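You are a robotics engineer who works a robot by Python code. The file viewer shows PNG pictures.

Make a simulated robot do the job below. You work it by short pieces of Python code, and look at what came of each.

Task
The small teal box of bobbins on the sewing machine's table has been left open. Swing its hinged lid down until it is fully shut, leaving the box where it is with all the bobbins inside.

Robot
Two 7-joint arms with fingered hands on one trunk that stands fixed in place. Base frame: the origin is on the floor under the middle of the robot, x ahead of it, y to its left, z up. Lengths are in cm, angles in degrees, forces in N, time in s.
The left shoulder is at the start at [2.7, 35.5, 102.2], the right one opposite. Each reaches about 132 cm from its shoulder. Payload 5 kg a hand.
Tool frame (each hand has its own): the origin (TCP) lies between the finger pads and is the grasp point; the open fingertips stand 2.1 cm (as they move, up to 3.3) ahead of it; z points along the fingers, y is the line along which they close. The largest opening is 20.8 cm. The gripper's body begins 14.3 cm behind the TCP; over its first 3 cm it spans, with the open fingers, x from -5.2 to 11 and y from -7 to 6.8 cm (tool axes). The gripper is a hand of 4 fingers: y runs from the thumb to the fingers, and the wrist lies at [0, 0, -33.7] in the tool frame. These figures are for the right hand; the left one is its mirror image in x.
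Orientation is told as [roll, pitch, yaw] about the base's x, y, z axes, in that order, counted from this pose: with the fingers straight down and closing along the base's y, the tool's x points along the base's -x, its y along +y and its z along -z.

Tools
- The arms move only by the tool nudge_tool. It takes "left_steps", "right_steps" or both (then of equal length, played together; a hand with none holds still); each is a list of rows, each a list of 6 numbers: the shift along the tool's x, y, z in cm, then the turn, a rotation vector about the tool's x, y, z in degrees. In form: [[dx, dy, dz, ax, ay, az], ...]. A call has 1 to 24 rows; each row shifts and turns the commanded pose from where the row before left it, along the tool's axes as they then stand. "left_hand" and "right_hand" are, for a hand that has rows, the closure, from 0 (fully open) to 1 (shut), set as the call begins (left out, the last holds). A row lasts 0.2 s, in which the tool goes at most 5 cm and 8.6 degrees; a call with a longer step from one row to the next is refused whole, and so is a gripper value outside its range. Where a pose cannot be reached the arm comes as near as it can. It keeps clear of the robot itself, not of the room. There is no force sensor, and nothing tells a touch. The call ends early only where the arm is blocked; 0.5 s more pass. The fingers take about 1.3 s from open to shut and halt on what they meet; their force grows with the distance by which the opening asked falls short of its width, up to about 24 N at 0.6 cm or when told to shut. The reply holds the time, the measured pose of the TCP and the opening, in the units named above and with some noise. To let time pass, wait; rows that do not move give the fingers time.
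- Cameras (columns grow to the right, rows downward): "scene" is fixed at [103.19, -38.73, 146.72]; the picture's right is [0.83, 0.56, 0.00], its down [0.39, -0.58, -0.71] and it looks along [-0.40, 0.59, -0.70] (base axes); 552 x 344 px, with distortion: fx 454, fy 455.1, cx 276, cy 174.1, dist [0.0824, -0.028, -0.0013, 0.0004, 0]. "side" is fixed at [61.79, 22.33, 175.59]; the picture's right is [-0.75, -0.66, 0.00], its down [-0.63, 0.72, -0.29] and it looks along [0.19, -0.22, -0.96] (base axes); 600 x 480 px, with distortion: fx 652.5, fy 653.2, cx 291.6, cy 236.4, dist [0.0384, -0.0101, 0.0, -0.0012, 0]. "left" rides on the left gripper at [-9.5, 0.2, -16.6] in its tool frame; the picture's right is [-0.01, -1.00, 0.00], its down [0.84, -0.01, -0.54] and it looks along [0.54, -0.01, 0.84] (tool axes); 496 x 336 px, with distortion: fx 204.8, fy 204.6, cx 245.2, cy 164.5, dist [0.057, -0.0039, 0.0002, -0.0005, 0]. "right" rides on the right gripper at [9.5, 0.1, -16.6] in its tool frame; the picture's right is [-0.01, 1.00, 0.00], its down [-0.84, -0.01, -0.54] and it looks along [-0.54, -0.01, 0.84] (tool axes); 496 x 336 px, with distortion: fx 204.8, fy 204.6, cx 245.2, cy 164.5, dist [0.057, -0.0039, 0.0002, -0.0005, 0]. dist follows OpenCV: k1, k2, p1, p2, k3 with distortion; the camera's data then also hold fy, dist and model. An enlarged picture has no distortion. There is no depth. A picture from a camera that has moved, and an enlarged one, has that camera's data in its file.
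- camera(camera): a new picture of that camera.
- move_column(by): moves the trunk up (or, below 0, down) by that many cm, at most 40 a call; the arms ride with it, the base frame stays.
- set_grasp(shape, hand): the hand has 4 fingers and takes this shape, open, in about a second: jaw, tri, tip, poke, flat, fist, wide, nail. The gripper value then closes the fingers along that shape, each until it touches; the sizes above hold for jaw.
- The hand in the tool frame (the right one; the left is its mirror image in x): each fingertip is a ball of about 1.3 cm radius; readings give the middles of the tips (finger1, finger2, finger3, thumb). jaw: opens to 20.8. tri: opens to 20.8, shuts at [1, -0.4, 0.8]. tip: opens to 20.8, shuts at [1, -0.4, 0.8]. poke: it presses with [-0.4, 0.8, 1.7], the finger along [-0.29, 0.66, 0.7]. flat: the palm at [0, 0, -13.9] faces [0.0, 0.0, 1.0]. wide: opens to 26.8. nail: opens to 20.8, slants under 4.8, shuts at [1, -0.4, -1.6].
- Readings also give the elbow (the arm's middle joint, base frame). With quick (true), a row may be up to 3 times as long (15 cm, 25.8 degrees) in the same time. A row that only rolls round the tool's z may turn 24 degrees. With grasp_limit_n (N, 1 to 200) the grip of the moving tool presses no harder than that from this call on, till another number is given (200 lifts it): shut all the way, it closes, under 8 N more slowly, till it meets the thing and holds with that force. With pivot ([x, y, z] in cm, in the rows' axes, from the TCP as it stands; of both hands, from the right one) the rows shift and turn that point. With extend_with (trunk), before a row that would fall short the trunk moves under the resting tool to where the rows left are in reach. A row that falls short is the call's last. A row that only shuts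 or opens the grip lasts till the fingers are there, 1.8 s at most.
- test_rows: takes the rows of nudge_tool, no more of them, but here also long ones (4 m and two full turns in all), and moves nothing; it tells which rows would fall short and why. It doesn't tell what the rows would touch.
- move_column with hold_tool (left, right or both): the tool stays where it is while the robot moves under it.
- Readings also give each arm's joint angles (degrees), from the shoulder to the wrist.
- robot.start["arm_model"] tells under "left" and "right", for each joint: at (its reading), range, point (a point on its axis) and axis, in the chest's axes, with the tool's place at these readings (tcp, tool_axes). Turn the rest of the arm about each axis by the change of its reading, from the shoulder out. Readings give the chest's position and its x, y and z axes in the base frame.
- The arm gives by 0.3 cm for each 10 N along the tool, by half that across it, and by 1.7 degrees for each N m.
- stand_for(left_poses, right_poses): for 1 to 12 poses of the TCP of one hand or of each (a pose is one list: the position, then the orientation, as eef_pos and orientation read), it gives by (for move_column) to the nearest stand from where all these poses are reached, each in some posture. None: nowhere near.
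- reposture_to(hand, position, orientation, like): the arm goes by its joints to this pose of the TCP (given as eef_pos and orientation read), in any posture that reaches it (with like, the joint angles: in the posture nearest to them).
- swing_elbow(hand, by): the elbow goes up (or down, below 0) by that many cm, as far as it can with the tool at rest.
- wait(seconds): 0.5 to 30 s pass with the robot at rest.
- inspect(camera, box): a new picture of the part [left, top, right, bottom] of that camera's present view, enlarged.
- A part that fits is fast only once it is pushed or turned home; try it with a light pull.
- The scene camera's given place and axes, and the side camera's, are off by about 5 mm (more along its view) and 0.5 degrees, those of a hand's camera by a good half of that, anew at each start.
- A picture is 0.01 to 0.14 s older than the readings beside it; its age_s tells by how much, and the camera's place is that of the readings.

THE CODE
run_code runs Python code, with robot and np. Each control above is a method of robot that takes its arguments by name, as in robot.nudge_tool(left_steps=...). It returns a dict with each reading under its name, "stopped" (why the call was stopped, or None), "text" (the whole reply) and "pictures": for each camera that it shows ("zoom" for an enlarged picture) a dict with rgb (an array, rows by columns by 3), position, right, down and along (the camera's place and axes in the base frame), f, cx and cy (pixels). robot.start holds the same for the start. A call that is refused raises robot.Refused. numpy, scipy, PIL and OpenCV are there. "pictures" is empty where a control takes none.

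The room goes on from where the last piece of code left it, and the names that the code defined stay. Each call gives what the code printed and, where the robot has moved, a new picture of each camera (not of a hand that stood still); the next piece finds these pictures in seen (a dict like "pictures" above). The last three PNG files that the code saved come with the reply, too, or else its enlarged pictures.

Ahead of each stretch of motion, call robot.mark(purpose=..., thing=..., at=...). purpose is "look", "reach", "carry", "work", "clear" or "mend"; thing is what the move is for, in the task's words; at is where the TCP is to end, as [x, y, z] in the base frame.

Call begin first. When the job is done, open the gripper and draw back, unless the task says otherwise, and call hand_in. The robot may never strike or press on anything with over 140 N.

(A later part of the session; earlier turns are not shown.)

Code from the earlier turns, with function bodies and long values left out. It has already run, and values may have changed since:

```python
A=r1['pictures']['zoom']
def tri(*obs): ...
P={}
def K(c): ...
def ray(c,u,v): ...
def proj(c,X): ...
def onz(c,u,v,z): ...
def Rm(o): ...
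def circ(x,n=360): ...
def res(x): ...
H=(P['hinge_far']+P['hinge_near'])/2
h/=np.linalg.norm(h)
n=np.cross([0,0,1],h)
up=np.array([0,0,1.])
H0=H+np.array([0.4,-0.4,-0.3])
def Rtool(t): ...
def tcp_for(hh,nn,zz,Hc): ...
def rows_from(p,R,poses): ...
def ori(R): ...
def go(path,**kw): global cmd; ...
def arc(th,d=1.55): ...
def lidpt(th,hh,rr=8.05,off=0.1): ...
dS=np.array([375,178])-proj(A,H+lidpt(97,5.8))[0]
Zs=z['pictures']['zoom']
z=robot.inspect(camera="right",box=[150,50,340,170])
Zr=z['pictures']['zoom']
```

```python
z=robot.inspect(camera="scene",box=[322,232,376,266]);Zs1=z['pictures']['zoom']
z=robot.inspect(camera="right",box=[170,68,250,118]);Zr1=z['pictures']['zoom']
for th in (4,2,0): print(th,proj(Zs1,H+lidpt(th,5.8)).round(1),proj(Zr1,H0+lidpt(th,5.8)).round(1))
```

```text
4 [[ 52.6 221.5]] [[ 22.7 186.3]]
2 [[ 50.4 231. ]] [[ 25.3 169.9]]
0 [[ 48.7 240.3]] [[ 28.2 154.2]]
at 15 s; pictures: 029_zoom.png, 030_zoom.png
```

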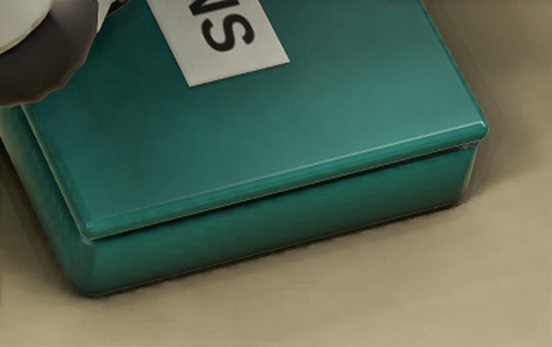

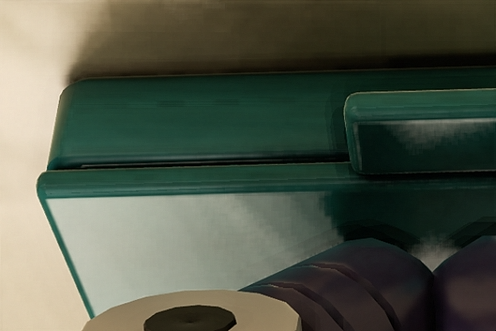

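```python
r=go([arc(0,1.3),arc(0,1.15)])
z=robot.inspect(camera="scene",box=[322,232,376,266]);Zs2=z['pictures']['zoom']
z=robot.inspect(camera="right",box=[170,68,250,118]);Zr2=z['pictures']['zoom']
for th in (4,2,0): print(th,proj(Zs2,H+lidpt(th,5.8)).round(1),proj(Zr2,H0+lidpt(th,5.8)).round(1))
```

```text
stopped None pos [82.05 13.49 81.07] cmd [82.15 13.45 80.59] [0.1, -30.0, 50.3] 0.0 [[2.85, 0.82, 0.82], [-2.9, 0.97, 0.78], [-2.95, -0.94, 0.81], [2.94, -1.05, 0.77]]
[[-0.92 -6.17  1.64]
 [-1.07 -1.21  4.55]
 [ 0.84 -1.16  4.54]
 [ 0.95 -6.28  1.63]]
4 [[ 52.6 221.5]] [[ 25.6 180.2]]
2 [[ 50.4 231. ]] [[ 28.3 163.9]]
0 [[ 48.7 240.3]] [[ 31.2 148.3]]
at 15 s; pictures: scene, side, 032_zoom.png, 033_zoom.png
```

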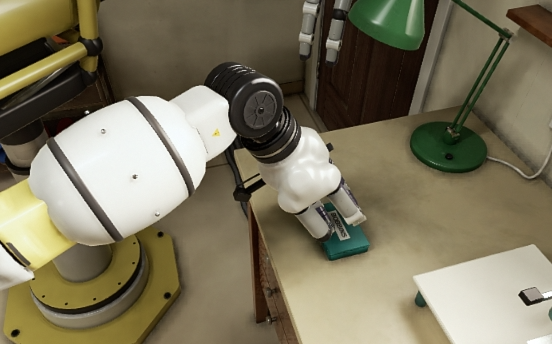

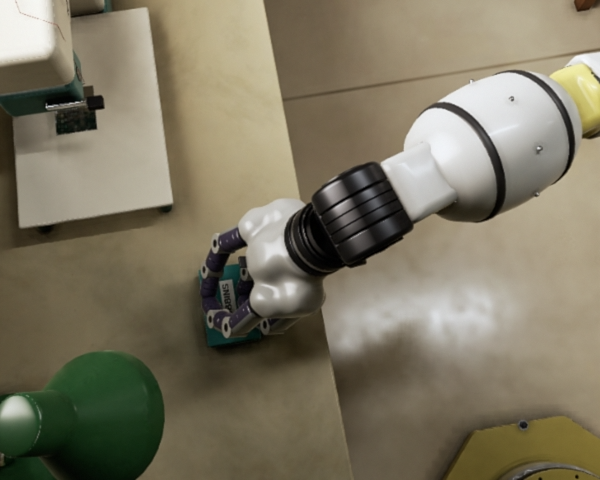

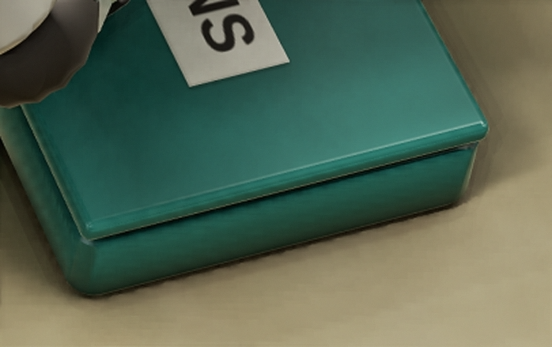

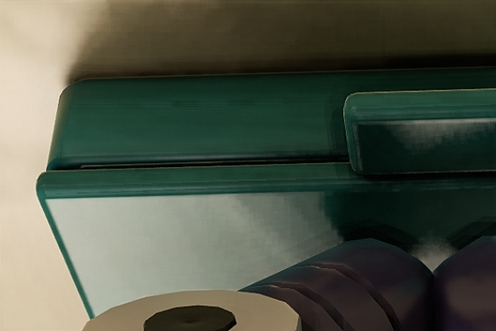

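```python
for th in (2,0):
    a,b=proj(Zs2,[H+lidpt(th,5.8,8.0,0),H+lidpt(th,5.8,0,0)]);print(th,'edge slope',(b[1]-a[1])/(b[0]-a[0]))
robot.mark(purpose="clear",thing="hinged lid of the bobbin box",at=[float(v) for v in tcp_for(0,-20,18,H0)])
r=go([(-6.2,2.4),(-6.6,4.6)])
r=go([(-8,7.5),(-10.3,10.5),(-13,13.2),(-15.8,15.4),(-18.2,17),(-19.5,17.7),(-20,18)],right_hand=0.0)
z=robot.inspect(camera="scene",box=[290,180,400,275]);Zs3=z['pictures']['zoom']
z=robot.inspect(camera="scene",box=[322,232,376,266])
z=robot.inspect(camera="side",box=[165,245,285,365])
```

```text
2 edge slope -0.23136522524832184
0 edge slope -0.2530664468169487
stopped None pos [81.86 13.28 84.14] cmd [81.89 13.14 84.04] [0.1, -30.0, 50.3] 0.0 [[2.85, 0.82, 0.82], [-2.9, 0.97, 0.78], [-2.95, -0.94, 0.81], [2.94, -1.05, 0.77]]
[[-0.94 -6.46  4.71]
 [-1.08 -1.5   7.62]
 [ 0.83 -1.44  7.61]
 [ 0.93 -6.56  4.7 ]]
stopped None pos [73.31  2.85 97.54] cmd [73.34  2.82 97.44] [0.2, -30.3, 50.4] 20.72 [[2.82, 11.58, 0.87], [-2.89, 11.68, 0.87], [-2.93, -11.67, 0.8], [2.89, -11.69, 0.78]]
[[-11.63 -19.91  18.1 ]
 [-11.73 -14.98  20.98]
 [ 11.62 -14.93  20.99]
 [ 11.64 -19.96  18.08]]
at 18 s; pictures: scene, right, side, 037_zoom.png, 038_zoom.png, 039_zoom.png
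```

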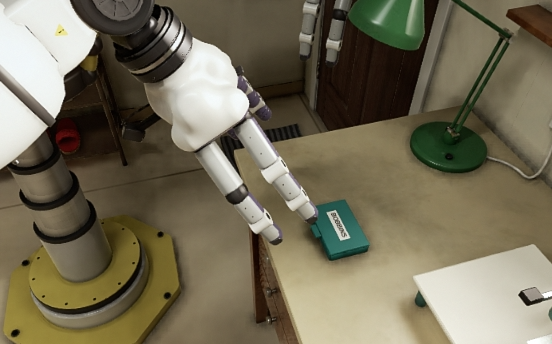

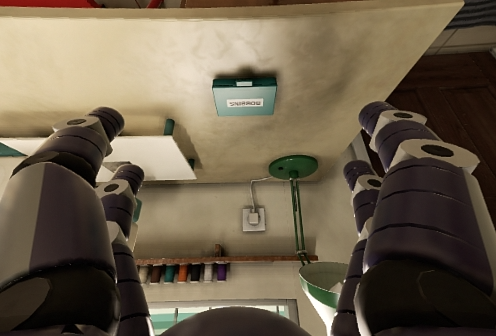

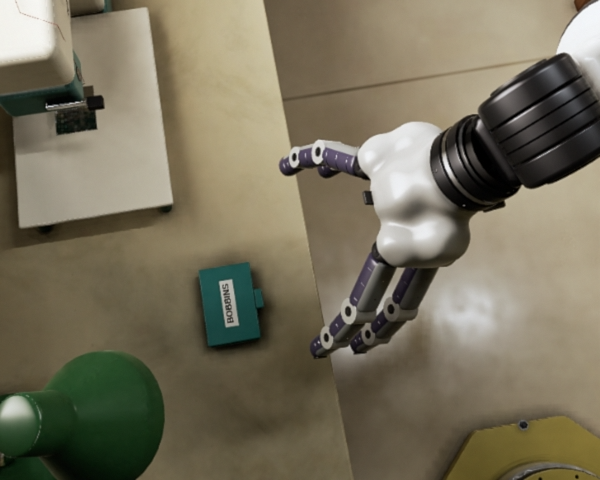

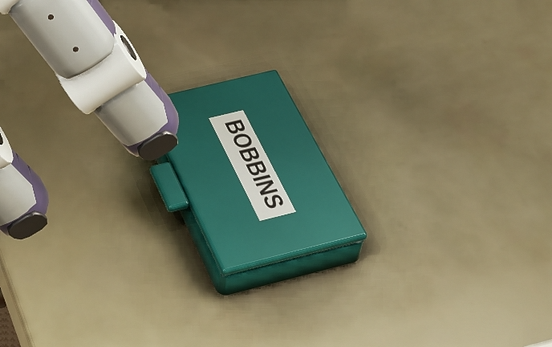

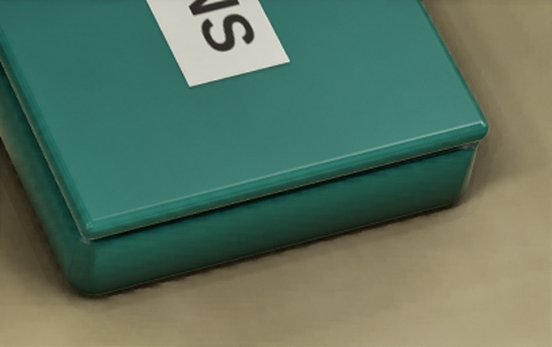

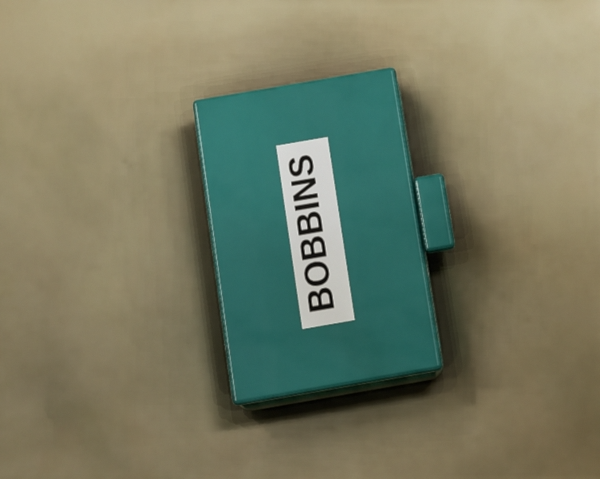

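Request:
hand_in()

```text
Handed in.
```

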